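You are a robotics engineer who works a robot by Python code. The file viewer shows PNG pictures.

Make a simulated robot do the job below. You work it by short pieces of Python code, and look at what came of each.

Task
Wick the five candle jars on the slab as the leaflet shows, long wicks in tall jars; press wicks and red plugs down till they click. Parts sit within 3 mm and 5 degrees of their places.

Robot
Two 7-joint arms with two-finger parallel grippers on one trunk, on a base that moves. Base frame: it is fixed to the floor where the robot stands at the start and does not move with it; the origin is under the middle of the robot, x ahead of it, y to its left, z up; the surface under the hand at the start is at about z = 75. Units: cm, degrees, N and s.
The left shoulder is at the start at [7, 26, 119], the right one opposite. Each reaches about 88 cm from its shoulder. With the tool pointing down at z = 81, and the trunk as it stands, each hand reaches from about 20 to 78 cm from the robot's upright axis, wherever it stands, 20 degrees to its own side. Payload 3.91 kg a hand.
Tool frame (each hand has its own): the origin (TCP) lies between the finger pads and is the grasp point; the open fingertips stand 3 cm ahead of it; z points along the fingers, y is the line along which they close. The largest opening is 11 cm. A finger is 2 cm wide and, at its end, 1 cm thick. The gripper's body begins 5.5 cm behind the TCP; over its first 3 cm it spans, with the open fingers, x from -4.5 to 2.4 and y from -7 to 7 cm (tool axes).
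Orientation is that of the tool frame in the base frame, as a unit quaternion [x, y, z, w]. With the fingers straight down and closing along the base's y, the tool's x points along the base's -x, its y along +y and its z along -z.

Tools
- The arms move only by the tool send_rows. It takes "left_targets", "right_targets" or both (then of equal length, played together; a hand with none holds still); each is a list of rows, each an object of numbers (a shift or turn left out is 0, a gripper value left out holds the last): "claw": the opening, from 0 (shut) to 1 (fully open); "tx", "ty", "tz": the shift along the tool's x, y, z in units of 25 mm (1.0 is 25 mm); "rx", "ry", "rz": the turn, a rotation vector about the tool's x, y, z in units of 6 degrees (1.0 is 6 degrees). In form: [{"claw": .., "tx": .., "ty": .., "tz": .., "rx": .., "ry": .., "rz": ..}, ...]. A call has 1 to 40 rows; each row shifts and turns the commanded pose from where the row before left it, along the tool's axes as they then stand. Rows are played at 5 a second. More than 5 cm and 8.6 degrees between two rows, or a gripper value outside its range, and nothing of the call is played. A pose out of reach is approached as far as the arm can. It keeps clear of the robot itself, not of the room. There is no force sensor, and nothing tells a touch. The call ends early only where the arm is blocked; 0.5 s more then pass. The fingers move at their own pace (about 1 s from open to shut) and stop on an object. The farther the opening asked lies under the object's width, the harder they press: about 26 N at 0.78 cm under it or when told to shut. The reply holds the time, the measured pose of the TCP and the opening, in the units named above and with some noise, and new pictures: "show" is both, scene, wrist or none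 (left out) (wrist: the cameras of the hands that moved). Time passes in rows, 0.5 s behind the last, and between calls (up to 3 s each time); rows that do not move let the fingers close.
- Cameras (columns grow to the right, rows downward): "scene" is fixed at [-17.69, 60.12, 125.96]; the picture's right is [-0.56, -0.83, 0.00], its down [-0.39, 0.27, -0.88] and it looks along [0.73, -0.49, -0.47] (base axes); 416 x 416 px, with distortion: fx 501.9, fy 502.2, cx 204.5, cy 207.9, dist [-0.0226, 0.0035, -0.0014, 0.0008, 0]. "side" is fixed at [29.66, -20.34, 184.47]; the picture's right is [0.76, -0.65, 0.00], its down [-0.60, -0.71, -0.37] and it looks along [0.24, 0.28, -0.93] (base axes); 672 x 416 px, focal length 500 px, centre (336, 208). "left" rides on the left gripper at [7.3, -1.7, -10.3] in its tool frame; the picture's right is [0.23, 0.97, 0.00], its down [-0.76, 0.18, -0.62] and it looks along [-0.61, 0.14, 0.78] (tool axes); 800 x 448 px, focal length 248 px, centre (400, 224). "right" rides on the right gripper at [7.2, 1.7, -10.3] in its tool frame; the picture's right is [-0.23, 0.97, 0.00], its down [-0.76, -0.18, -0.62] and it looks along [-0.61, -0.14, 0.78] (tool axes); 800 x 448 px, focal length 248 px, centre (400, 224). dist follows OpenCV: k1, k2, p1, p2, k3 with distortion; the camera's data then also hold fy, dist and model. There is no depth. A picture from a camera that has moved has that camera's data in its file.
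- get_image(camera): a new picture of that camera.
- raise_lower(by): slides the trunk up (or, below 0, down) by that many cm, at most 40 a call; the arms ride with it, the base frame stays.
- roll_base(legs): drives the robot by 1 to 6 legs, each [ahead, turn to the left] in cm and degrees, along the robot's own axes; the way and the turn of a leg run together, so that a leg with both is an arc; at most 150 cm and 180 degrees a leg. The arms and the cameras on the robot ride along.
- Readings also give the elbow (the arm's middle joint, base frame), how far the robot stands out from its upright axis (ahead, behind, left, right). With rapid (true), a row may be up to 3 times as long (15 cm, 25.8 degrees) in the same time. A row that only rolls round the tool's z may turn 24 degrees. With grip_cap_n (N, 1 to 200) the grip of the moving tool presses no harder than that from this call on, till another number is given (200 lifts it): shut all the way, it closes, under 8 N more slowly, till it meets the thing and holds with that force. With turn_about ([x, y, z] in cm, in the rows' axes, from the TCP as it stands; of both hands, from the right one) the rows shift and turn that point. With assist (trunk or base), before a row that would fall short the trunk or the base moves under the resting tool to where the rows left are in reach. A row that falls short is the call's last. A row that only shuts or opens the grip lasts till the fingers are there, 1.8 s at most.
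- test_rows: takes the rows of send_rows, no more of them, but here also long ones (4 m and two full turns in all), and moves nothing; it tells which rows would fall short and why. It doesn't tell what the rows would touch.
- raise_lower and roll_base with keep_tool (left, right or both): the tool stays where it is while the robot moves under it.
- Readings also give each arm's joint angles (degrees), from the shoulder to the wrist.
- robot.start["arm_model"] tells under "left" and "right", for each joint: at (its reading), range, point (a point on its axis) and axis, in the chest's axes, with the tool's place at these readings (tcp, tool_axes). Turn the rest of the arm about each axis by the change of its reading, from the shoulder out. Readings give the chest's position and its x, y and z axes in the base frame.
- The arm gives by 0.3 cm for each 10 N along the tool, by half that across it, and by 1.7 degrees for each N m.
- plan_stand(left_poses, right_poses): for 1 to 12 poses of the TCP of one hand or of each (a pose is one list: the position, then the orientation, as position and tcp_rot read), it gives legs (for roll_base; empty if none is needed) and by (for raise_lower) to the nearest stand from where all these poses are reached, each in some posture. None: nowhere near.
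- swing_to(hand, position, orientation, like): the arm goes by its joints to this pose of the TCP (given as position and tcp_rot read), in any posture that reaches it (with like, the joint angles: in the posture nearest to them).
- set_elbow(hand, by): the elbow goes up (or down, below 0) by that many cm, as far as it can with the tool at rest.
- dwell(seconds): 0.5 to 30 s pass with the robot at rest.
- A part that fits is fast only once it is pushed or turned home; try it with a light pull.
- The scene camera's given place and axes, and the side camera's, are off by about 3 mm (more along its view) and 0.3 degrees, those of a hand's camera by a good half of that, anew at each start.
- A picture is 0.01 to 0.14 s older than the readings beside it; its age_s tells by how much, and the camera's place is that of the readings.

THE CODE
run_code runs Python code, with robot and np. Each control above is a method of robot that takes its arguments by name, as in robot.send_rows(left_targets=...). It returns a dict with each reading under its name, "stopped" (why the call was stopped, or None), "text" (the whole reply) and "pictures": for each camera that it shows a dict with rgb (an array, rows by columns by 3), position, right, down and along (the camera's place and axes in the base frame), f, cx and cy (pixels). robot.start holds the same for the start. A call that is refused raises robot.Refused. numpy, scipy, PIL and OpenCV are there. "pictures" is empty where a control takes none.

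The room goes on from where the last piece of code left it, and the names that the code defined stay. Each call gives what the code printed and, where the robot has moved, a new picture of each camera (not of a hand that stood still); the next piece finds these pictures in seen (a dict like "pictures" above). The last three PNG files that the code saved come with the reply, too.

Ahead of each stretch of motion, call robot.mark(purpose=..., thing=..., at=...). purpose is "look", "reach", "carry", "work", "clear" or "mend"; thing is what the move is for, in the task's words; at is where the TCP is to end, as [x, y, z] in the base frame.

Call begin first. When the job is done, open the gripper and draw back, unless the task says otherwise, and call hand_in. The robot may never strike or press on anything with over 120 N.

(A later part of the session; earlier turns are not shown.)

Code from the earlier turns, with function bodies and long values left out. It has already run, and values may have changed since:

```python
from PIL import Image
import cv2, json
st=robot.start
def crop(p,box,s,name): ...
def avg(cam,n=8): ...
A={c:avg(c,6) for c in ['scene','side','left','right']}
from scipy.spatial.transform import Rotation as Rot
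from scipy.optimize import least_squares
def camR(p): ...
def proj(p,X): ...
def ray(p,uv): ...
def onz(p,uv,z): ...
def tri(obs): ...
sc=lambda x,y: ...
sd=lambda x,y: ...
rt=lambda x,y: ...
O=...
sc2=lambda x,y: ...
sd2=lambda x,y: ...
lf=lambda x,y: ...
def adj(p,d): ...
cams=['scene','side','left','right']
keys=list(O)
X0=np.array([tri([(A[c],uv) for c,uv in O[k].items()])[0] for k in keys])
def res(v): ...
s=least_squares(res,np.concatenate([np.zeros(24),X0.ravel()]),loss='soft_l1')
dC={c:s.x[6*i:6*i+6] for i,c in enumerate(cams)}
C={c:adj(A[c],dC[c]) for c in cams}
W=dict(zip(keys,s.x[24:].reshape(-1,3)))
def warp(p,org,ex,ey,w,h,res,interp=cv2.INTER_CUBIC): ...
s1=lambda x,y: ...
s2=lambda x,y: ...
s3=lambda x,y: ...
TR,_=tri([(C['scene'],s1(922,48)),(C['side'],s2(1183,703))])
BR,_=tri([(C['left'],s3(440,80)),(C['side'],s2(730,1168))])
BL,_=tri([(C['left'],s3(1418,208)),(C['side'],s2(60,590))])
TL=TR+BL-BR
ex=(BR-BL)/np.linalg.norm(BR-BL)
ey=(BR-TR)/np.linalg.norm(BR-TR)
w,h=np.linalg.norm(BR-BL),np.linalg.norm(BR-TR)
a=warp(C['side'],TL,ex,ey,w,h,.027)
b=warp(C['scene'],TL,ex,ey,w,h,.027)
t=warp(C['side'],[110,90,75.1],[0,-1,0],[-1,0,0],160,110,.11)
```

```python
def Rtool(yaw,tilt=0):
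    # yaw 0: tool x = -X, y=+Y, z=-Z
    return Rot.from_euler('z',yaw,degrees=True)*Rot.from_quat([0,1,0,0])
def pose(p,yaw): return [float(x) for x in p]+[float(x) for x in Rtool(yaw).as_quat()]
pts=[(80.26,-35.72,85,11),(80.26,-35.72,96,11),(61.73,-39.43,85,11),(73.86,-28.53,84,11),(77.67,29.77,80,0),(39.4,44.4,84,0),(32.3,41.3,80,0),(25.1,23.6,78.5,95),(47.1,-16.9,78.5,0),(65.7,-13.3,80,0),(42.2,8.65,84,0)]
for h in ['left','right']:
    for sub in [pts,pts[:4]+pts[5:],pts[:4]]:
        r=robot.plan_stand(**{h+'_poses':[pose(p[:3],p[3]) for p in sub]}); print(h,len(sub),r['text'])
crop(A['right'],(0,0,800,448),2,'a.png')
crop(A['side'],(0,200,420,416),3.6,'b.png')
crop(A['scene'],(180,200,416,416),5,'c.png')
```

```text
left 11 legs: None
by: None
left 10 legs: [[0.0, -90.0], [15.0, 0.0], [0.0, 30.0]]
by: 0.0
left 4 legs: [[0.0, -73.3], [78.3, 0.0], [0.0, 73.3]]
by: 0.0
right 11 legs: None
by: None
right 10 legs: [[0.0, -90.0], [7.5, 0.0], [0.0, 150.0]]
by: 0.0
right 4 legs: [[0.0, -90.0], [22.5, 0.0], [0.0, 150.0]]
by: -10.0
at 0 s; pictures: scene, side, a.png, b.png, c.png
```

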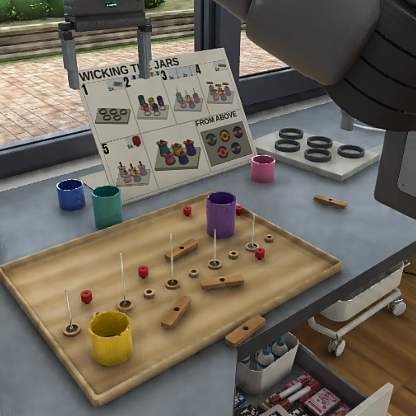

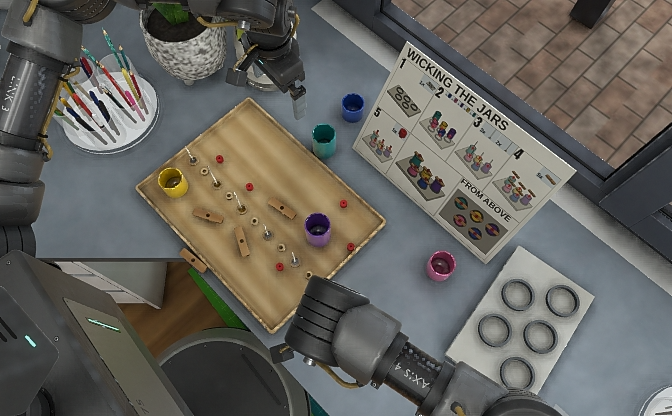

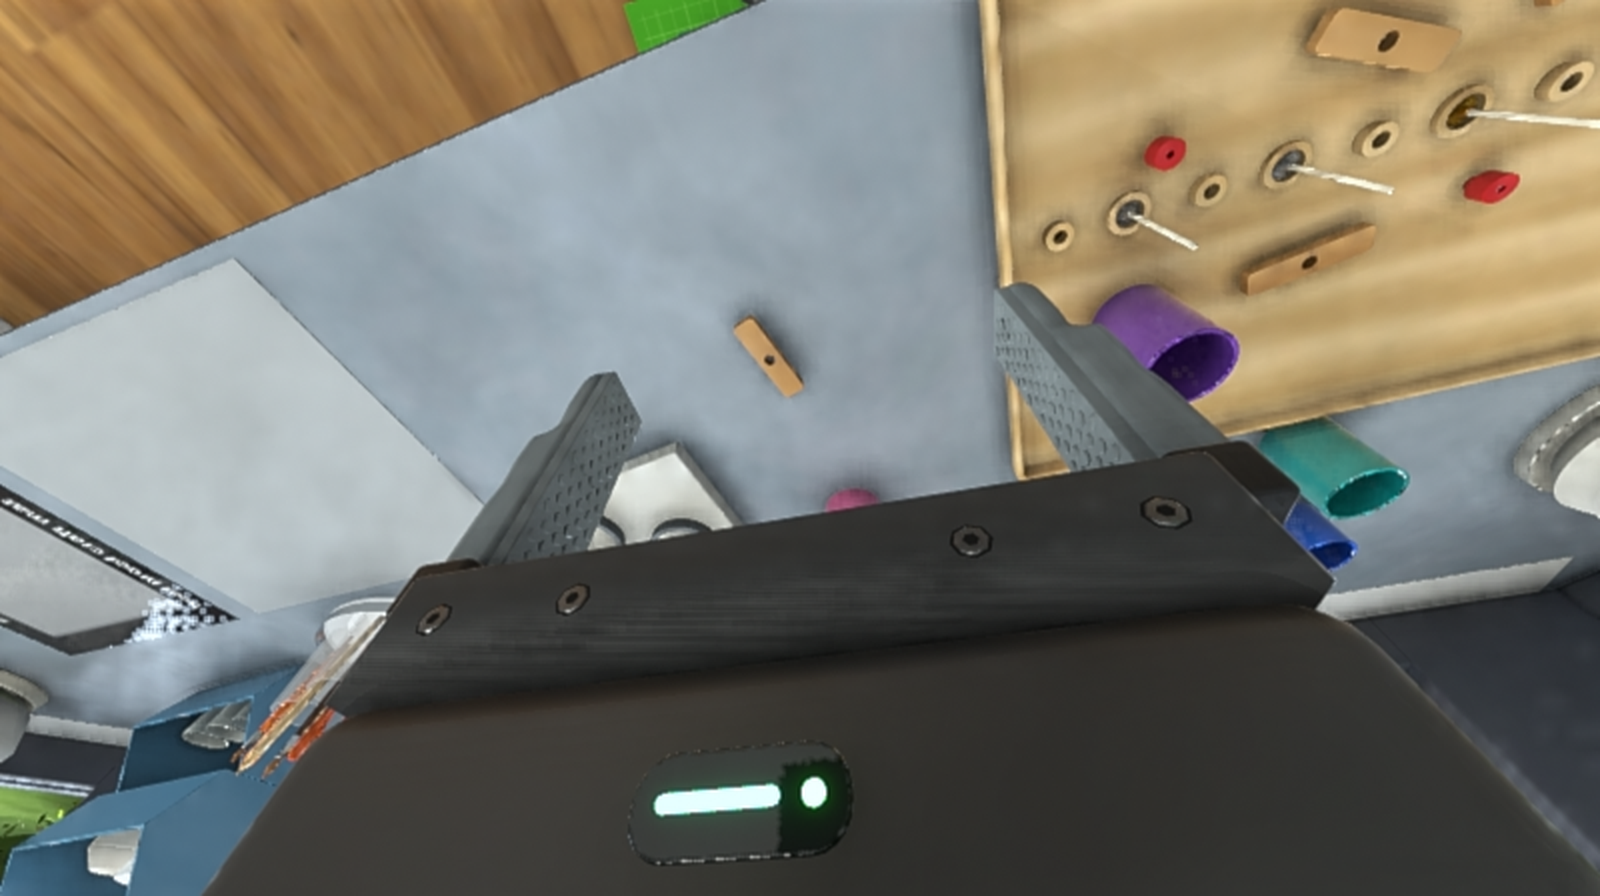

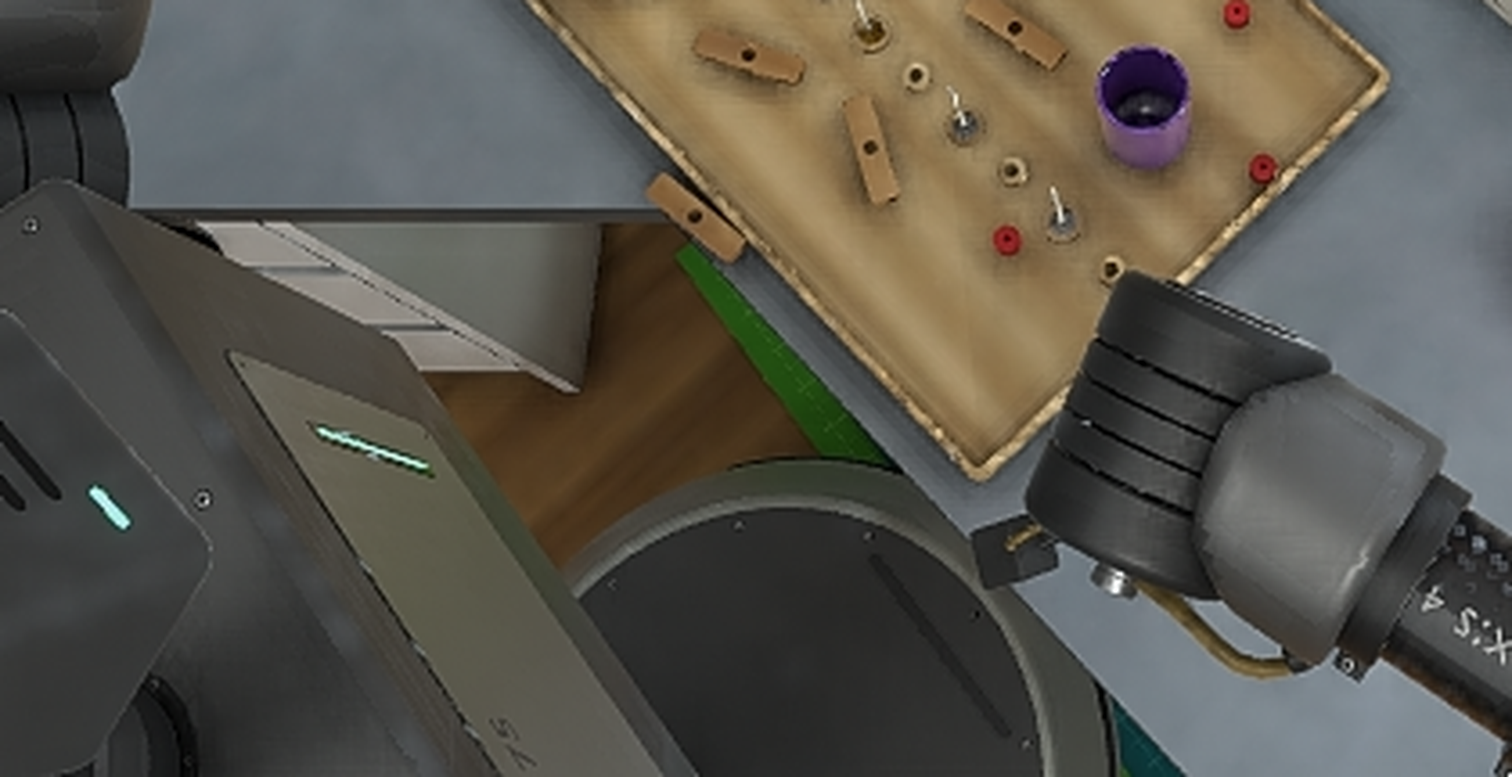

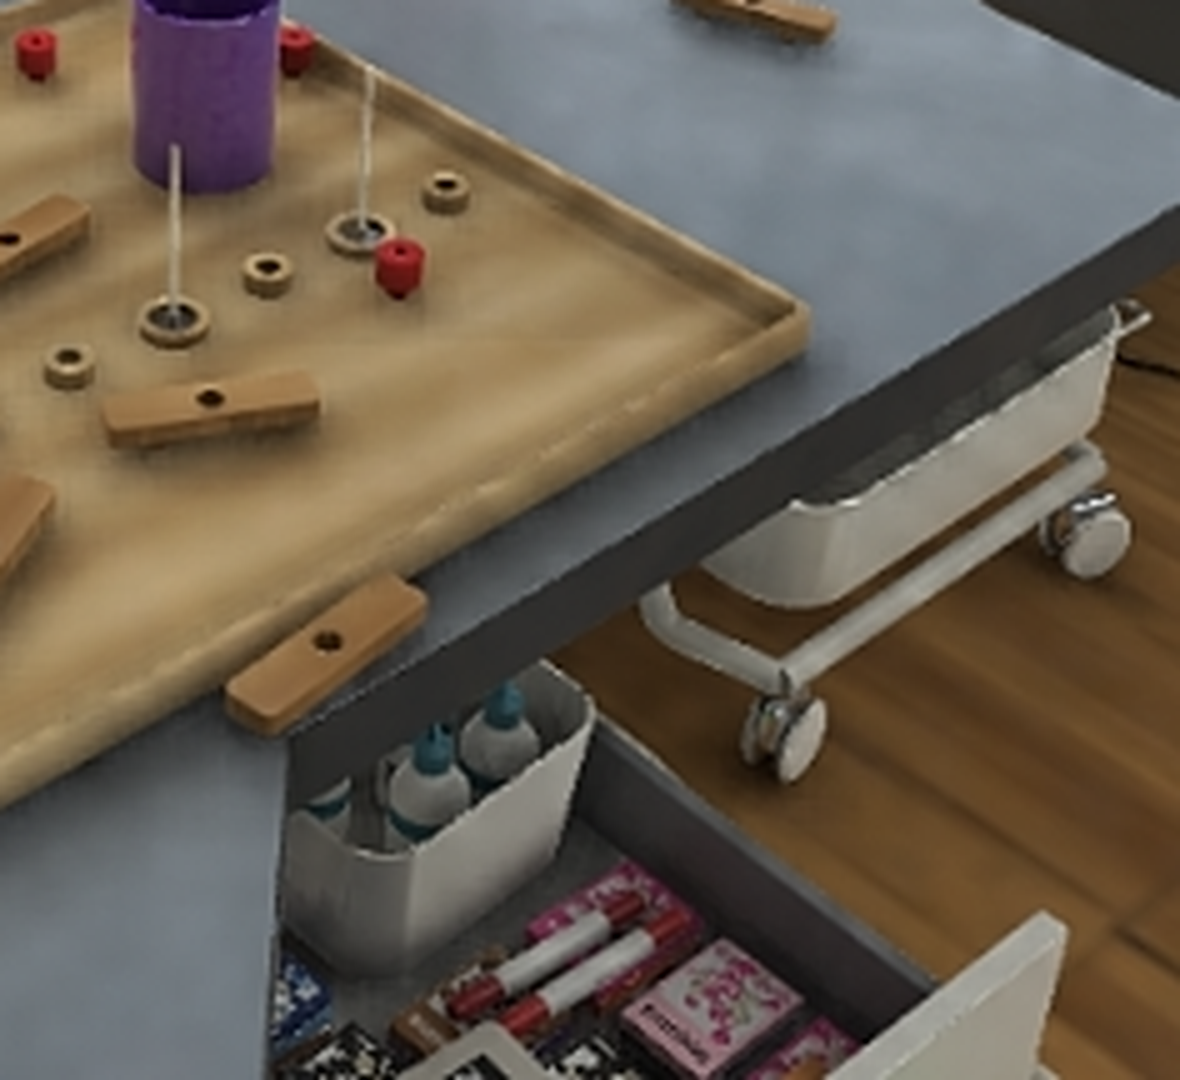

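```python
AM=robot.start['arm_model']
def rodr(a,t):
    K=np.array([[0,-a[2],a[1]],[a[2],0,-a[0]],[-a[1],a[0],0]]); return np.eye(3)+np.sin(t)*K+(1-np.cos(t))*K@K
def fk(h,q):
    m=AM[h]; R=np.eye(3); t=np.zeros(3); pts=[]; axs=[]
    for i in range(7):
        a=np.array(m['axis'][i]); a=a/np.linalg.norm(a); p=np.array(m['point'][i])
        pts.append(R@p+t); axs.append(R@a)
        Ri=rodr(a,np.radians(q[i]-m['at'][i])); t=R@(p-Ri@p)+t; R=R@Ri
    return R@np.array(m['tcp'])+t, R@np.array(m['tool_axes']).T, np.array(pts), np.array(axs)
def chest(hd,xy=(0,0),dz=0):
    Rz=Rot.from_euler('z',hd,degrees=True).as_matrix()
    Rc=Rz@np.array([[1.0,0,0.0077],[0,1,0],[-0.0077,0,1]]).T
    return Rz@np.array([-0.89,0.07,119.16+dz])+np.array([xy[0],xy[1],0]),Rc
def ik(h,ch,p,R,q0,wreg=0.01,margin=2):
    c,Rc=ch; pl=Rc.T@(np.array(p)-c); Rl=Rc.T@R; rg=np.array(AM[h]['range'])
    def f(q):
        t,Rt,_,_=fk(h,q)
        return np.concatenate([t-pl,np.degrees(Rot.from_matrix(Rt@Rl.T).as_rotvec())*.5,wreg*(q-q0)])
    s=least_squares(f,np.clip(q0,rg[:,0]+margin+.01,rg[:,1]-margin-.01),bounds=(rg[:,0]+margin,rg[:,1]-margin),max_nfev=60)
    return s.x,np.linalg.norm(s.fun[:6])
qR=np.array(AM['right']['at']); qL=np.array(AM['left']['at'])
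tg={'tealR':(80.26,-35.72,85),'tealRhi':(80.26,-35.72,97),'pinkR':(73.86,-28.5,83),'purpR':(61.7,-39.4,85),'blueJ':(77.67,29.77,80),'w1':(39.4,44.4,84),'yellowJ':(32.3,41.3,80),'barD':(25.1,23.6,78.5),'barE':(47.1,-16.9,78.5),'w5':(42.2,8.65,84),'plug4':(53.8,2.95,79)}
import time;t0=time.time()
for hd in [55,65]:
    print('hd',hd)
    for k,p in tg.items():
        out=[]
        for yaw in [-90,-45,11,55,95,140,190]:
            q,e=ik('right',chest(hd),p,Rtool(yaw).as_matrix(),np.array([70,50,-70,70,-60,30,-60.]),0.002)
            out.append('%d:%s(%d)'%(yaw,'ok' if e<.1 else '%.1f'%e,q[6]))
        q,e=ik('right',chest(hd),p,Rtool(11).as_matrix(),np.array([70,50,-70,70,-60,30,-60.]),0.002)
        print(k,' '.join(out),q.round())
print(time.time()-t0)
```

```text
hd 55
tealR -90:ok(-169) -45:ok(-169) 11:3.6(-169) 55:ok(43) 95:ok(3) 140:ok(-41) 190:ok(-91) [ -64.  106.  -62.   43.   57.   41. -170.]
tealRhi -90:ok(-141) -45:ok(-169) 11:ok(-169) 55:ok(37) 95:ok(0) 140:ok(-40) 190:ok(-82) [ -49.  116.  -86.   52.   65.   38. -170.]
pinkR -90:ok(-141) -45:ok(-169) 11:7.5(-169) 55:ok(68) 95:ok(29) 140:ok(-14) 190:ok(-63) [ -64.  118.  -64.   66.   55.   34. -170.]
purpR -90:ok(-144) -45:ok(-169) 11:21.3(-169) 55:ok(56) 95:ok(18) 140:ok(-23) 190:ok(-70) [  47.  104.  -94.  141.  -82.  -41. -170.]
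blueJ -90:1.6(-101) -45:1.6(-146) 11:9.0(-169) 55:ok(5) 95:1.6(73) 140:1.6(28) 190:1.6(-21) [  94.   27. -145.   57.  -38.   23. -170.]
w1 -90:ok(-64) -45:ok(-106) 11:ok(-155) 55:ok(147) 95:ok(107) 140:ok(62) 190:ok(12) [  94.    1. -120.   68.  -63.   14. -156.]
yellowJ -90:ok(-52) -45:ok(-94) 11:ok(-146) 55:ok(160) 95:ok(120) 140:ok(75) 190:ok(25) [  87.   -0. -114.   78.  -66.    2. -147.]
barD -90:ok(-12) -45:ok(-57) 11:ok(-113) 55:7.6(169) 95:ok(162) 140:ok(117) 190:ok(67) [  76.    7. -105.  120.  -82.  -21. -113.]
barE -90:ok(-105) -45:ok(-150) 11:5.6(-169) 55:ok(109) 95:ok(69) 140:ok(24) 190:ok(-25) [ -20.   80.  -20.  142.  -82.  -38. -170.]
w5 -90:0.1(-35) -45:0.1(-80) 11:ok(-136) 55:2.1(169) 95:ok(139) 140:ok(94) 190:0.1(44) [ 106.   37. -145.  142.  -49.  -24. -136.]
plug4 -90:ok(-75) -45:ok(-120) 11:0.9(-169) 55:ok(139) 95:ok(99) 140:ok(54) 190:ok(4) [ 103.   61. -145.  126.  -50.  -19. -170.]
hd 65
tealR -90:ok(-134) -45:ok(-167) 11:ok(-169) 55:33.0(-169) 95:ok(4) 140:ok(-33) 190:ok(-73) [ -47.   92.  -88.   37.   61.   35. -170.]
tealRhi -90:ok(-141) -45:ok(-169) 11:ok(-169) 55:31.6(-136) 95:ok(-11) 140:ok(-50) 190:ok(-87) [ -12.  105. -124.   44.   67.   41. -170.]
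pinkR -90:ok(-134) -45:ok(-169) 11:5.4(-169) 55:27.2(-169) 95:ok(20) 140:ok(-19) 190:ok(-63) [ -64.  103.  -75.   58.   64.   28. -170.]
purpR -90:ok(-145) -45:ok(-169) 11:23.3(-169) 55:22.0(-141) 95:ok(9) 140:ok(-31) 190:ok(-77) [  65.  114. -118.  141.  -82.  -46. -170.]
blueJ -90:ok(-104) -45:ok(-141) 11:8.9(-169) 55:24.2(-169) 95:ok(56) 140:ok(12) 190:ok(-34) [  96.   42. -145.   66.  -41.   17. -170.]
w1 -90:ok(-55) -45:ok(-98) 11:ok(-151) 55:3.3(-169) 95:ok(119) 140:ok(74) 190:ok(24) [  90.   18. -109.   82.  -71.    3. -152.]
yellowJ -90:ok(-42) -45:ok(-86) 11:ok(-140) 55:ok(-169) 95:ok(131) 140:ok(86) 190:ok(36) [  84.   15. -107.   90.  -72.   -6. -141.]
barD -90:ok(-1) -45:ok(-46) 11:ok(-102) 55:ok(-146) 95:0.8(169) 140:ok(128) 190:ok(78) [  76.   15. -108.  129.  -82.  -24. -102.]
barE -90:ok(-118) -45:ok(-163) 11:8.0(-169) 55:9.6(-150) 95:ok(55) 140:ok(10) 190:ok(-39) [  86.   94. -145.  142.  -61.  -44. -170.]
w5 -90:3.0(-41) -45:3.0(-86) 11:3.0(-142) 55:4.6(-169) 95:3.0(133) 140:3.0(88) 190:3.0(38) [ 103.   55. -145.  142.  -53.  -25. -142.]
plug4 -90:ok(-77) -45:ok(-122) 11:1.7(-169) 55:9.1(-169) 95:ok(97) 140:ok(52) 190:ok(2) [ 104.   80. -145.  132.  -58.  -24. -170.]
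33.086459159851074
at 0 s; pictures: none, as the robot has not moved
```

```python
def ik2(h,ch,p,R,q0,it=60,mid=0.0,margin=1.5):
    c,Rc=ch; pl=Rc.T@(np.array(p)-c); Rl=Rc.T@R; rg=np.array(AM[h]['range']); lo,hi=rg[:,0]+margin,rg[:,1]-margin
    q=np.clip(np.array(q0,float),lo,hi)
    for i in range(it):
        t,Rt,P_,Ax=fk(h,q); e=np.concatenate([pl-t,30*Rot.from_matrix(Rl@Rt.T).as_rotvec()])
        if np.linalg.norm(e)<.01 and i>2: break
        J=np.vstack([np.cross(Ax,t-P_).T,30*Ax.T]); act=np.ones(7,bool)
        for k in range(3):
            Ja=J*act; dq=Ja.T@np.linalg.solve(Ja@Ja.T+.5*np.eye(6),e); dq=np.degrees(dq)
            bad=((q<=lo+1e-6)&(dq<0))|((q>=hi-1e-6)&(dq>0))
            if not bad.any(): break
            act&=~bad
        m=np.abs(dq).max()
        if m>12: dq*=12/m
        q=np.clip(q+dq,lo,hi)
    return q,np.linalg.norm(e)
def follow(h,ch,q,way,step=4):
    worst=0;out=[]
    for (p0,y0),(p1,y1) in zip(way[:-1],way[1:]):
        n=int(max(np.linalg.norm(np.subtract(p1,p0))/step,abs(y1-y0)/8))+1
        for s in np.linspace(0,1,n+1)[1:]:
            q,e=ik2(h,ch,np.array(p0)*(1-s)+np.array(p1)*s,Rtool(y0*(1-s)+y1*s).as_matrix(),q,it=15); worst=max(worst,e)
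        out.append((q.round(),round(worst,2))); worst=0
    return q,out
for hd in [42,48,54,60]:
    ch=chest(hd); p0=Rot.from_euler('z',hd,degrees=True).apply([36.71,-12,100.47])
    way=[(p0,hd),((65.7,26.6,82),-50),((60,0,94),-70),((80.3,-35.7,94),-78.7),((80.3,-35.7,84),-78.7),((60,-10,94),-60),((42.2,8.65,92),-30),((42.2,8.65,84),-30),((60,-10,94),-60),((61.7,-39.4,86),-78.7),((47.1,-16.9,90),-70),((47.1,-16.9,78.5),-70),((50,0,92),-40),((38.85,9.65,79),-30),((25.1,23.6,90),9),((25.1,23.6,78.5),9),((39.4,44.4,84),-10),((77.7,29.8,81),-60)]
    q,out=follow('right',ch,qR,way); print('hd',hd)
    for w_,o in zip(way[1:],out): print('  ',w_,o[0],o[1])
```

```text
hd 42
   ((65.7, 26.6, 82), -50) [  85.   11. -109.   39.  -73.   12. -147.] 0.0
   ((60, 0, 94), -70) [ 104.   59. -107.  116.  -82.    4. -102.] 0.0
   ((80.3, -35.7, 94), -78.7) [ 124.   75. -146.   52.  -76.   19. -170.] 2.38
   ((80.3, -35.7, 84), -78.7) [  98.   70. -144.   43.  -56.   34. -167.] 1.4
   ((60, -10, 94), -60) [ 125.   73. -131.  122.  -79.    4. -121.] 0.0
   ((42.2, 8.65, 92), -30) [ 110.   30. -120.  138.  -64.   -3.  -95.] 0.0
   ((42.2, 8.65, 84), -30) [  98.   29. -125.  132.  -62.  -14. -101.] 0.0
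   ((60, -10, 94), -60) [ 125.   72. -131.  122.  -78.    4. -121.] 0.0
   ((61.7, -39.4, 86), -78.7) [  68.  107.  -92.   97.  -66.    4. -159.] 2.18
   ((47.1, -16.9, 90), -70) [ -44.  146.  -34.  142.    3.  -14. -116.] 1.85
   ((47.1, -16.9, 78.5), -70) [ -64.  121.   -3.  135.  -21.  -30. -114.] 0.42
   ((50, 0, 92), -40) [ -49.  145.   18.  136.  -36.   -4. -110.] 0.0
   ((38.85, 9.65, 79), -30) [ -64.  146.   28.  137.  -32.  -13. -117.] 11.64
   ((25.1, 23.6, 90), 9) [ -64.  146.   63.  142.  -47.   -1. -132.] 19.99
   ((25.1, 23.6, 78.5), 9) [ -64.  146.   38.  135.  -26.   -6. -154.] 25.39
   ((39.4, 44.4, 84), -10) [ -64.  146.   58.  124.  -42.   -4. -133.] 30.46
   ((77.7, 29.8, 81), -60) [ -64.  146.   27.   87.  -24.   16. -112.] 28.96
hd 48
   ((65.7, 26.6, 82), -50) [  85.   25. -106.   55.  -73.    6. -140.] 0.0
   ((60, 0, 94), -70) [ 110.   69. -114.  121.  -82.    4. -101.] 0.0
   ((80.3, -35.7, 94), -78.7) [ 134.   84. -146.   53.  -82.    7. -170.] 4.9
   ((80.3, -35.7, 84), -78.7) [ 102.   80. -146.   44.  -58.   31. -170.] 3.91
   ((60, -10, 94), -60) [ -20.  103.   11.  126.  -75.    4. -122.] 0.68
   ((42.2, 8.65, 92), -30) [-64. 146.  49. 142. -58.  -5. -93.] 0.53
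   ((42.2, 8.65, 84), -30) [ -64.  146.   29.  138.  -38.  -15. -108.] 4.36
   ((60, -10, 94), -60) [ -18.  113.   -3.  127.  -60.    5. -121.] 1.3
   ((61.7, -39.4, 86), -78.7) [  20.  116.  -84.  101.  -26.   14. -148.] 0.0
   ((47.1, -16.9, 90), -70) [ -32.  134.  -43.  142.   -4.  -14. -121.] 2.72
   ((47.1, -16.9, 78.5), -70) [ -62.  122.  -22.  136.   -2.  -32. -121.] 1.2
   ((50, 0, 92), -40) [ -43.  145.    3.  141.  -27.   -8. -111.] 0.01
   ((38.85, 9.65, 79), -30) [ -64.  146.   23.  138.  -29.  -17. -113.] 9.6
   ((25.1, 23.6, 90), 9) [ -64.  146.   60.  141.  -47.    0. -129.] 17.22
   ((25.1, 23.6, 78.5), 9) [ -64.  146.   36.  136.  -27.   -7. -148.] 22.85
   ((39.4, 44.4, 84), -10) [ -64.  146.   55.  121.  -42.   -3. -130.] 26.25
   ((77.7, 29.8, 81), -60) [ -64.  146.   22.   84.  -25.   19. -108.] 24.55
hd 54
   ((65.7, 26.6, 82), -50) [  85.   36. -105.   67.  -72.    3. -134.] 0.0
   ((60, 0, 94), -70) [ 127.   78. -130.  126.  -82.    4. -100.] 0.0
   ((80.3, -35.7, 94), -78.7) [ 125.   90. -135.   48.  -82.    1. -170.] 9.02
   ((80.3, -35.7, 84), -78.7) [ -21.   94.  -27.   47.  -53.   34. -169.] 0.94
   ((60, -10, 94), -60) [  16.  108.  -32.  129.  -68.    4. -123.] 0.0
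   ((42.2, 8.65, 92), -30) [-56. 146.  31. 142. -44.  -7. -97.] 2.47
   ((42.2, 8.65, 84), -30) [ -64.  146.   22.  141.  -35.  -21. -104.] 2.54
   ((60, -10, 94), -60) [ -14.  130.  -35.  130.  -28.    5. -122.] 0.02
   ((61.7, -39.4, 86), -78.7) [   9.  118.  -97.  100.   -2.   17. -141.] 0.0
   ((47.1, -16.9, 90), -70) [ -19.  127.  -60.  142.   -6.  -14. -127.] 3.05
   ((47.1, -16.9, 78.5), -70) [ -41.  108.  -40.  137.   -8.  -33. -128.] 1.52
   ((50, 0, 92), -40) [ -40.  146.  -13.  142.  -17.  -10. -116.] 1.27
   ((38.85, 9.65, 79), -30) [ -64.  146.   17.  141.  -26.  -21. -110.] 7.95
   ((25.1, 23.6, 90), 9) [ -64.  146.   59.  142.  -49.   -1. -123.] 14.58
   ((25.1, 23.6, 78.5), 9) [ -64.  146.   43.  142.  -39.  -14. -132.] 20.29
   ((39.4, 44.4, 84), -10) [ -64.  146.   44.  109.  -33.   10. -135.] 21.87
   ((77.7, 29.8, 81), -60) [ -64.  146.   15.   81.  -23.   22. -104.] 20.12
hd 60
   ((65.7, 26.6, 82), -50) [  85.   47. -105.   76.  -72.    1. -131.] 0.0
   ((60, 0, 94), -70) [ 139.   83. -146.  127.  -82.    1.  -98.] 3.13
   ((80.3, -35.7, 94), -78.7) [  26.  107.  -76.   53.  -56.   40. -170.] 9.86
   ((80.3, -35.7, 84), -78.7) [  40.   98.  -98.   50.  -42.   39. -162.] 0.0
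   ((60, -10, 94), -60) [  45.  112.  -60.  131.  -70.    3. -126.] 0.0
   ((42.2, 8.65, 92), -30) [ -50.  146.   13.  142.  -32.   -7. -102.] 4.36
   ((42.2, 8.65, 84), -30) [ -64.  146.   12.  142.  -27.  -25. -104.] 3.52
   ((60, -10, 94), -60) [ -23.  141.  -57.  131.    1.    4. -125.] 1.56
   ((61.7, -39.4, 86), -78.7) [  -3.  114. -112.   97.   24.   17. -133.] 0.0
   ((47.1, -16.9, 90), -70) [   1.  125.  -83.  142.   -7.  -14. -134.] 2.86
   ((47.1, -16.9, 78.5), -70) [ -11.  104.  -77.  137.   -3.  -33. -135.] 1.37
   ((50, 0, 92), -40) [ -38.  146.  -30.  142.   -5.  -10. -123.] 2.43
   ((38.85, 9.65, 79), -30) [ -64.  146.    9.  142.  -21.  -25. -108.] 6.77
   ((25.1, 23.6, 90), 9) [ -64.  146.   56.  142.  -49.   -1. -118.] 12.11
   ((25.1, 23.6, 78.5), 9) [ -64.  146.   30.  138.  -26.  -11. -138.] 18.08
   ((39.4, 44.4, 84), -10) [ -64.  146.   44.  112.  -38.    6. -126.] 17.31
   ((77.7, 29.8, 81), -60) [-64. 146.   5.  79. -17.  26. -99.] 15.46
at 0 s; pictures: none, as the robot has not moved
```

```python
from scipy.spatial.transform import Slerp
CMD={h:dict(p=np.array(st[h+'_position'],float),R=Rot.from_quat(st[h+'_tcp_rot']),yaw=0.0,claw=1.0) for h in ['left','right']}
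LOG=[]; PICS=[]
def yaw_of(R,near=0):
    x=R.as_matrix()[:,0]; y=np.degrees(np.arctan2(-x[1],-x[0])); return y+360*round((near-y)/360)
def rows_from(h,poses):
    p,R=CMD[h]['p'].copy(),CMD[h]['R']; rows=[]
    for (p1,R1,c) in poses:
        t=R.inv().apply(np.array(p1)-p)/2.5; r=np.degrees((R.inv()*R1).as_rotvec())/6
        rows.append(dict(claw=float(np.clip(c,0,1)),tx=float(t[0]),ty=float(t[1]),tz=float(t[2]),rx=float(r[0]),ry=float(r[1]),rz=float(r[2]))); p,R=np.array(p1),R1
    return rows
def path(h,way,v=4.2,w=8.2,blend=5.0,acc=1.6,vend=None):
    """way: list of (pos,yaw,claw[,speed]); rounded corners, eased ends"""
    c=CMD[h]; K=[np.r_[c['p'],c['yaw'],c['claw'],v]]
    for e in way: K.append(np.r_[e[0],K[-1][3] if e[1] is None else e[1],K[-1][4] if e[2] is None else e[2],e[3] if len(e)>3 else v])
    def L(a,b): return max(np.linalg.norm(a[:3]-b[:3]),abs(a[3]-b[3])*v/w,1e-6)
    pts=[]; cur=K[0]
    def line(a,b,sp):
        n=int(L(a,b)/.05)+2
        for s in np.linspace(0,1,n): x=a*(1-s)+b*s; x[5]=sp; pts.append(x)
    for i in range(1,len(K)):
        if i<len(K)-1:
            l0,l1=L(K[i-1],K[i]),L(K[i],K[i+1]); b=min(blend,l0*.5,l1*.5)
            a=K[i]+(K[i-1]-K[i])*b/l0; d=K[i]+(K[i+1]-K[i])*b/l1
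            line(cur,a,K[i][5])
            for s in np.linspace(0,1,int(2*b/.05)+2):
                x=(1-s)**2*a+2*s*(1-s)*K[i]+s*s*d; x[5]=K[i][5]*(1-s)+K[i+1][5]*s; pts.append(x)
            cur=d
        else: line(cur,K[i],K[i][5])
    pts=np.array(pts); ds=np.maximum(np.linalg.norm(np.diff(pts[:,:3],axis=0),axis=1),np.abs(np.diff(pts[:,3]))*v/w)+1e-9
    sp=pts[:,5].copy(); sp[0]=min(sp[0],.3); sp[-1]=min(sp[-1],.2)
    for i in range(1,len(sp)): sp[i]=min(sp[i],np.sqrt(sp[i-1]**2+2*acc*ds[i-1]))
    for i in range(len(sp)-2,-1,-1): sp[i]=min(sp[i],np.sqrt(sp[i+1]**2+2*acc*.7*ds[i]))
    T=np.r_[0,np.cumsum(ds/((sp[1:]+sp[:-1])/2))]; n=max(1,int(np.ceil(T[-1]-1e-3)))
    out=np.array([np.interp(np.linspace(0,T[-1],n+1)[1:],T,pts[:,j]) for j in range(5)]).T
    return out
def poses_of(out): return [(o[:3],Rtool(o[3]),o[4]) for o in out]
def test(h,way,**k):
    out=path(h,way,**k); rows=rows_from(h,poses_of(out))
    print(len(rows),'rows'); r=robot.test_rows(**{h+'_targets':rows[:40]}); print(r['text']); return r
def play(h,out,show='wrist',quiet=False,**kw):
    global last
    for i in range(0,len(out),40):
        o=out[i:i+40]; rows=rows_from(h,poses_of(o))
        r=robot.send_rows(**{h+'_targets':rows},show=show if i+40>=len(out) else 'none',**kw); last=r
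        CMD[h].update(p=o[-1][:3].copy(),R=Rtool(o[-1][3]),yaw=float(o[-1][3]),claw=float(o[-1][4]))
        LOG.append((CMD[h]['p'].copy(),CMD[h]['yaw'],{k:v for k,v in r.items() if k not in('pictures','text')}))
        if r['stopped']: print(r['text']); raise RuntimeError('stopped: '+str(r['stopped']))
    if not quiet: rep(h,r)
    return r
def rep(h,r):
    R=Rot.from_quat(r[h+'_tcp_rot'])
    print('t',r['time_s'],'pos',r[h+'_position'],'err',np.array(r[h+'_position'])-CMD[h]['p'],'rot err',np.degrees((R*CMD[h]['R'].inv()).as_rotvec()),'w',r[h+'_gripper_width'],'q',np.round(r[h+'_joint angles']).astype(int),'elb',np.round(r[h+'_elbow']).astype(int),'cz',r['chest position'][2])
def go(h,way,show='wrist',send={},quiet=False,**k): return play(h,path(h,way,**k),show=show,quiet=quiet,**send)
for p in [(44,28,134),(44,30,128),(46,32,138),(40,30,130)]:
    test('left',[(p,0,None)])
```

```text
10 rows
every row is in reach
9 rows
every row is in reach
11 rows
left hand would fall short: row 8, 9, 10 (row 8: joint 3, 5 at its end (1 is at the shoulder); short by 1.9 cm and 0.0 degrees; the last pose is in reach with the trunk moved by 5.0 cm; with assist the robot looks for a place from which the rows are in reach)
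10 rows
every row is in reach
at 0 s; pictures: scene, side
```

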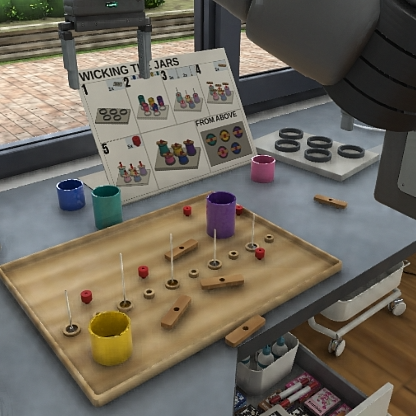

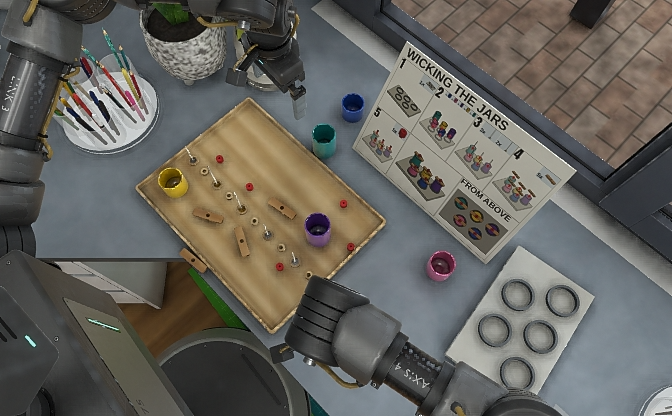

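```python
robot.mark(purpose='clear',thing='left hand, out of the way of the turn',at=[43,28,130])
r=go('left',[((43,28,130),0,None)],show='none')
print(r['text'])
```

```text
t 3.1 pos [43.22, 28.11, 129.77] err [ 0.22  0.11 -0.23] rot err [ 0.   -0.23  0.  ] w 11.01 q [ 160   23 -136   98  -79   60  143] elb [ 21  39 152] cz 119.11
time_s: 3.1
left_position: [43.22, 28.11, 129.77]
left_tcp_rot: [0.0, 1.0, 0.0, 0.002]
left_gripper_width: 11.01
left_joint angles: [160.5, 23.2, -136.0, 97.7, -79.1, 59.6, 142.9]
left_elbow: [20.99, 39.04, 151.87]
right_position: [36.72, -12.01, 100.49]
right_tcp_rot: [0.0, 1.0, -0.001, 0.001]
right_gripper_width: 11.01
right_joint angles: [104.5, 18.6, -89.7, 133.5, -83.9, 13.6, -154.3]
right_elbow: [42.7, -35.2, 128.25]
left joints allow a turn about the tool's z of: [320.0, -30.0]
trunk travel left (down, up): [-70.0, 24.0]
robot x, y, heading: [-0.07, 0.14, 0.2]
stands out: [49.3, 28.6, 46.9, 41.8]
chest position: [-0.88, 0.06, 119.11]
chest axes: [[1.0, 0.0, 0.0075], [0.0, 1.0, 0.0], [-0.0075, 0.0, 1.0]]
at 3 s; pictures: scene, left, side
```

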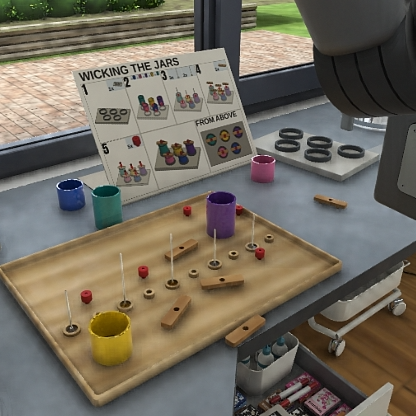

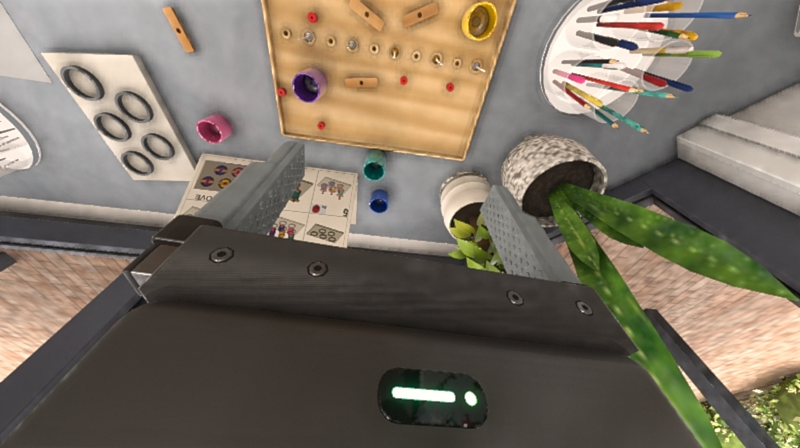

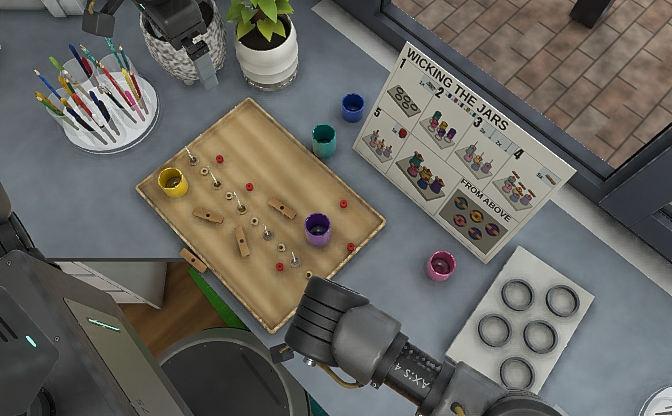

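```python
A2={c:avg(c,4) for c in ['left','side']}
robot.mark(purpose='reach',thing='blue jar',at=[29.6,24.8,100.5])
r=robot.roll_base(legs=[[0,58]]); print(r['text'])
def sync(r,h='right',near=0):
    R=Rot.from_quat(r[h+'_tcp_rot']); CMD[h].update(p=np.array(r[h+'_position'],float),R=R,yaw=yaw_of(R,near))
sync(r,'right',58); sync(r,'left',58); print(CMD)
```

```text
time_s: 6.7
left_position: [-1.01, 51.74, 129.81]
left_tcp_rot: [-0.486, 0.874, 0.0, 0.001]
left_gripper_width: 11.01
left_joint angles: [161.3, 22.1, -134.0, 98.6, -79.4, 60.3, 145.2]
left_elbow: [-21.63, 37.51, 152.48]
right_position: [29.61, 25.0, 100.45]
right_tcp_rot: [-0.486, 0.874, 0.0, 0.0]
right_gripper_width: 11.01
right_joint angles: [104.6, 20.6, -89.2, 136.5, -83.5, 13.4, -153.1]
right_elbow: [53.25, 16.89, 128.43]
trunk travel left (down, up): [-69.9, 24.1]
robot x, y, heading: [-0.09, -0.02, 58.5]
stands out: [49.9, 28.4, 47.9, 41.6]
chest position: [-1.16, 0.63, 118.98]
chest axes: [[0.5259, 0.8505, 0.0], [-0.8505, 0.5259, -0.0114], [-0.0097, 0.006, 0.9999]]
{'left': {'p': array([ -1.01,  51.74, 129.81]), 'R': Rotation.from_matrix(array([[-0.53, -0.85,  0.  ],
                            [-0.85,  0.53,  0.  ],
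                            [-0.  , -0.  , -1.  ]])), 'yaw': np.float64(58.153775728501344), 'claw': 1.0}, 'right': {'p': array([ 29.61,  25.  , 100.45]), 'R': Rotation.from_matrix(array([[-0.53, -0.85,  0.  ],
                            [-0.85,  0.53,  0.  ],
                            [-0.  ,  0.  , -1.  ]])), 'yaw': np.float64(58.15372706111505), 'claw': 1.0}}
at 7 s; pictures: scene, right, left, side
```

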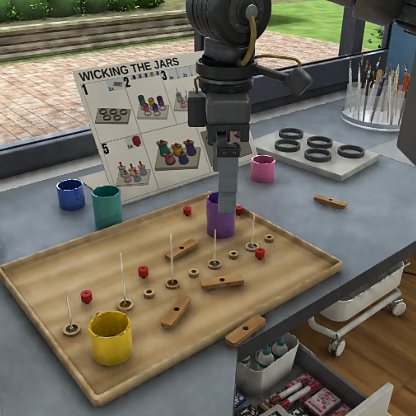

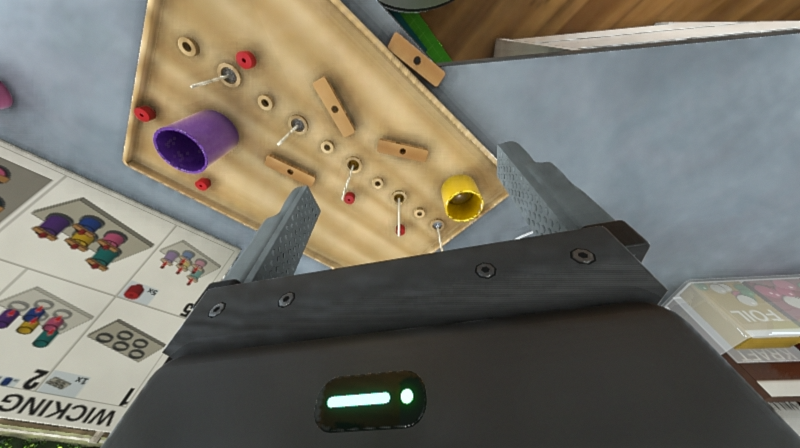

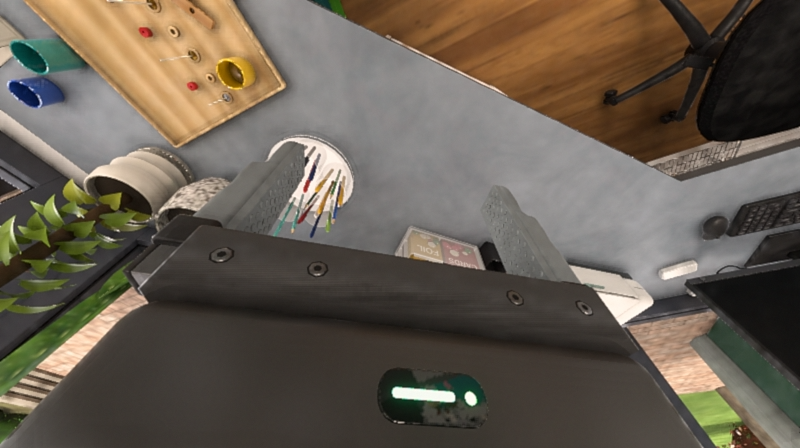

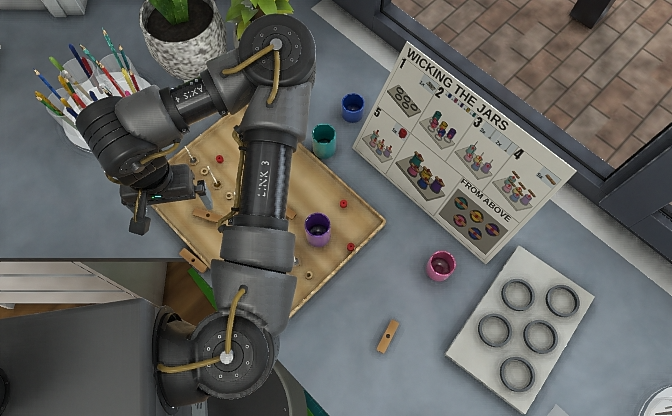

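```python
A3={c:avg(c,5) for c in ['right','side','scene']}
def store(p,tag):
    p['tag']=tag; p['cmd']=(CMD['right']['p'].copy(),CMD['right']['yaw']); p['read']={k:v for k,v in last.items() if k not in('pictures','text')}; PICS.append(p); return p
last=r; store(A3['right'],'turn58')
wayB=[((66,29,95),-55,.8),((77.7,29.8,91),-85,.7),((77.7,29.8,86.5),-85,.7)]
test('right',wayB+[((77.7,29.8,80.3),-85,.7)])
crop(A3['right'],(110,0,510,260),4,'a.png')
```

```text
23 rows
right hand would fall short: row 21 (row 21: joint 3 at its end (1 is at the shoulder); short by 1.0 cm and 0.0 degrees; another posture of the arm reaches the last pose; with assist the robot looks for a place from which the rows are in reach)
at 7 s; pictures: scene, side, a.png
```

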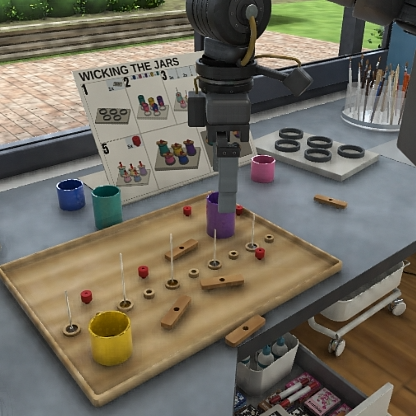

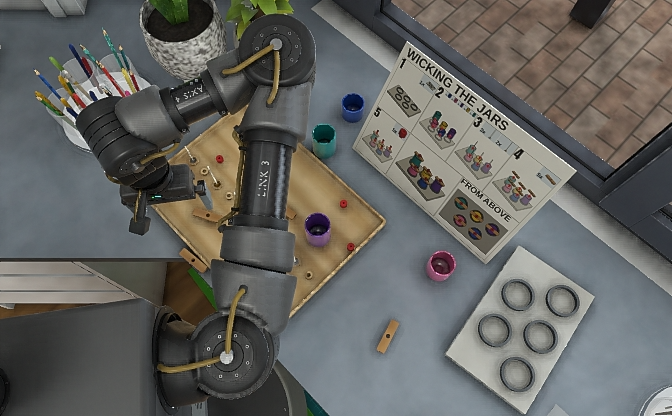

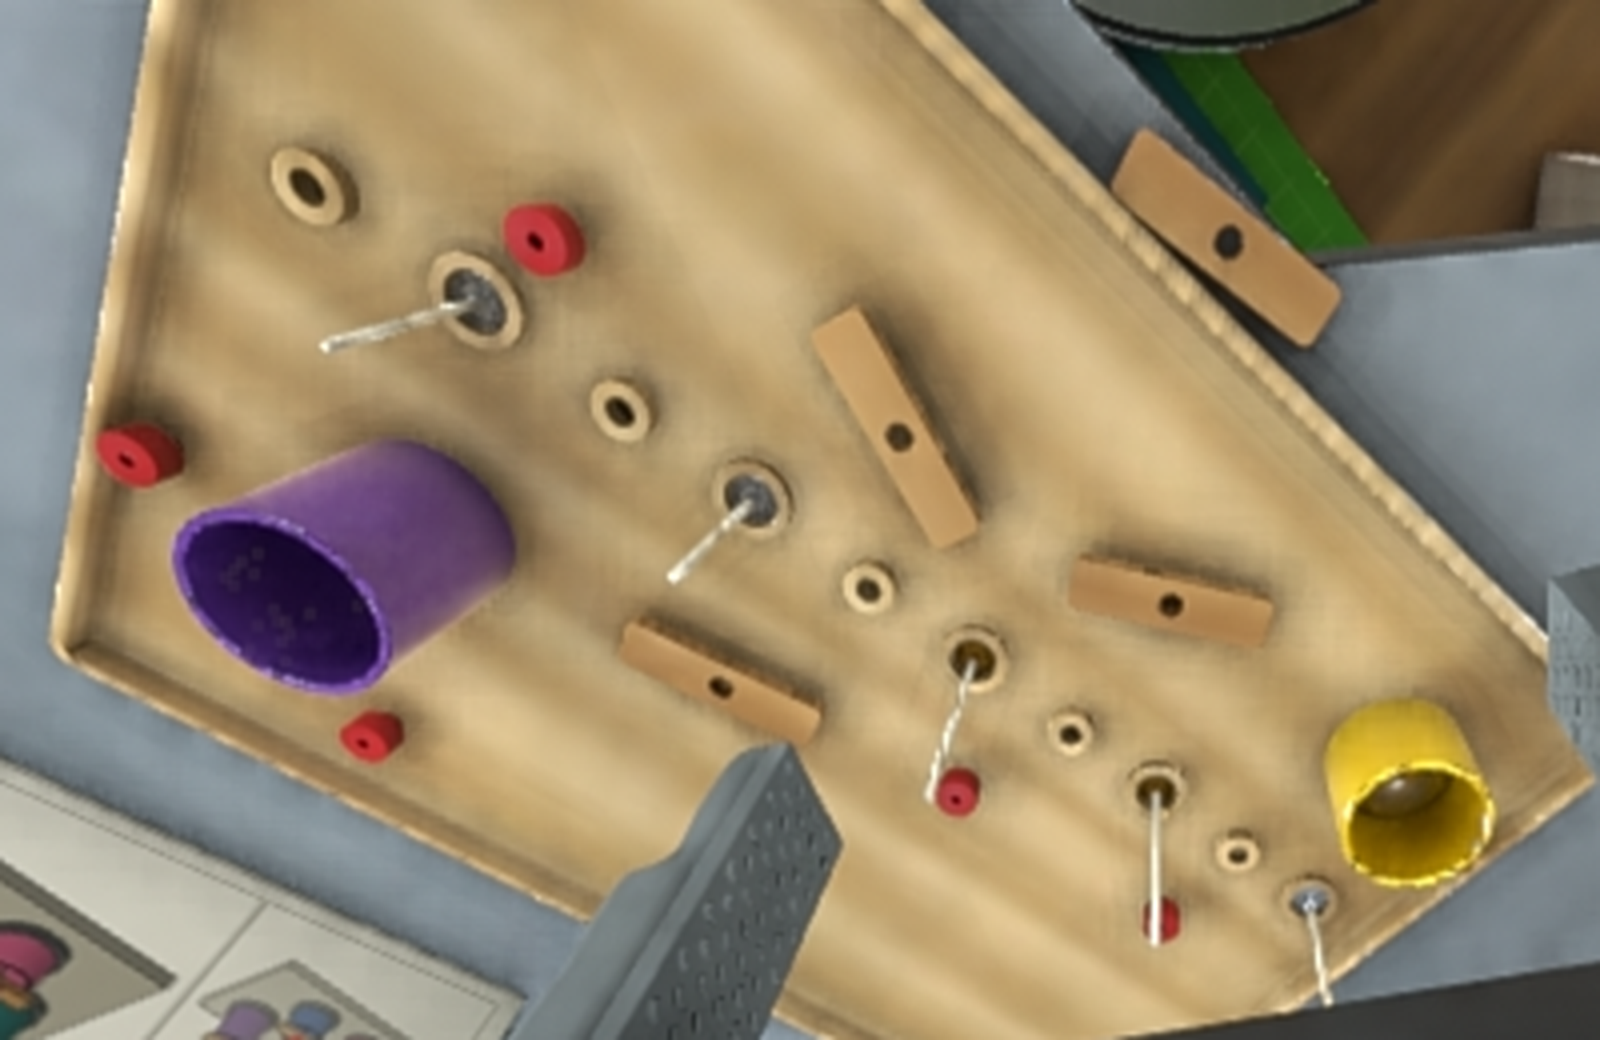

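```python
for yw,z1 in [(-85,91),(-85,88),(-75,88),(-95,88)]:
    way=[((64,29,94),yw+35,.8),((77.7,29.8,z1),yw,.7),((77.7,29.8,80.3),yw,.7,1.5)]
    test('right',way)
test('right',[((64,29,94),-50,.8),((77.7,29.8,86.5),-85,.7)])
```

```text
25 rows
right hand would fall short: row 24 (row 24: joint 3 at its end (1 is at the shoulder); short by 1.5 cm and 0.0 degrees; another posture of the arm reaches the last pose; with assist the robot looks for a place from which the rows are in reach)
24 rows
right hand would fall short: row 22 (row 22: joint 3 at its end (1 is at the shoulder); short by 0.8 cm and 0.0 degrees; another posture of the arm reaches the last pose; with assist the robot looks for a place from which the rows are in reach)
23 rows
right hand would fall short: row 21 (row 21: joint 3 at its end (1 is at the shoulder); short by 0.8 cm and 0.0 degrees; another posture of the arm reaches the last pose; with assist the robot looks for a place from which the rows are in reach)
25 rows
right hand would fall short: row 23 (row 23: joint 3 at its end (1 is at the shoulder); short by 0.8 cm and 0.0 degrees; another posture of the arm reaches the last pose; with assist the robot looks for a place from which the rows are in reach)
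21 rows
every row is in reach
at 7 s; pictures: scene, side
```

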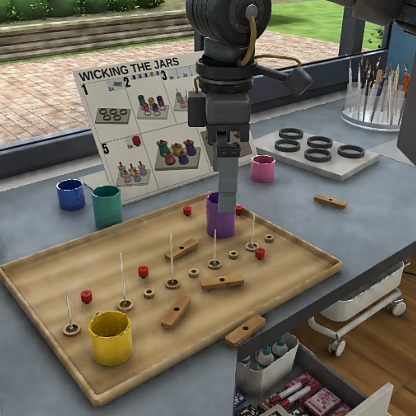

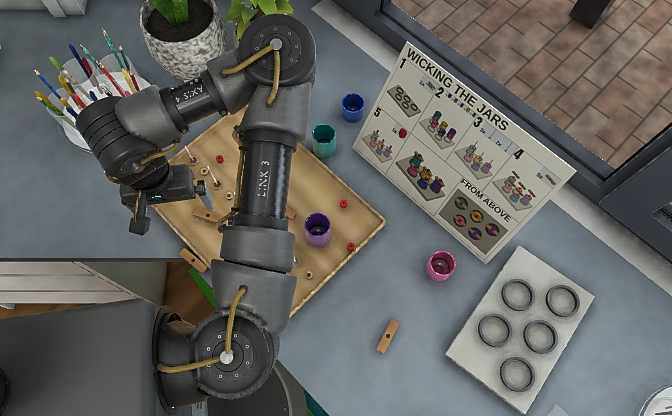

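```python
robot.mark(purpose='reach',thing='blue jar',at=[77.7,29.8,80.3])
r=robot.raise_lower(by=-6); last=r; sync(r,'right',58); sync(r,'left',58); rep('right',r)
way=[((64,29,93),-50,.8),((77.7,29.8,88),-85,.7),((77.7,29.8,80.3),-85,.7,1.5)]
t=test('right',way)
if 'every row' in t['text']:
    r=go('right',[((64,29,93),-50,.8),((77.7,29.8,89),-85,.7),((77.7,29.8,85.5),-85,.7)])
```

```text
t 8.0 pos [29.46, 24.87, 94.35] err [0. 0. 0.] rot err [0. 0. 0.] w 11.01 q [ 105   21  -89  137  -84   14 -153] elb [ 53  17 122] cz 113.1
24 rows
every row is in reach
t 13.4 pos [77.66, 29.82, 85.63] err [-0.04  0.02  0.13] rot err [ 0.18 -0.32 -0.06] w 7.76 q [  95   24 -148   26  -61   52 -113] elb [ 56  15 113] cz 112.85
at 13 s; pictures: scene, right, left, side
```

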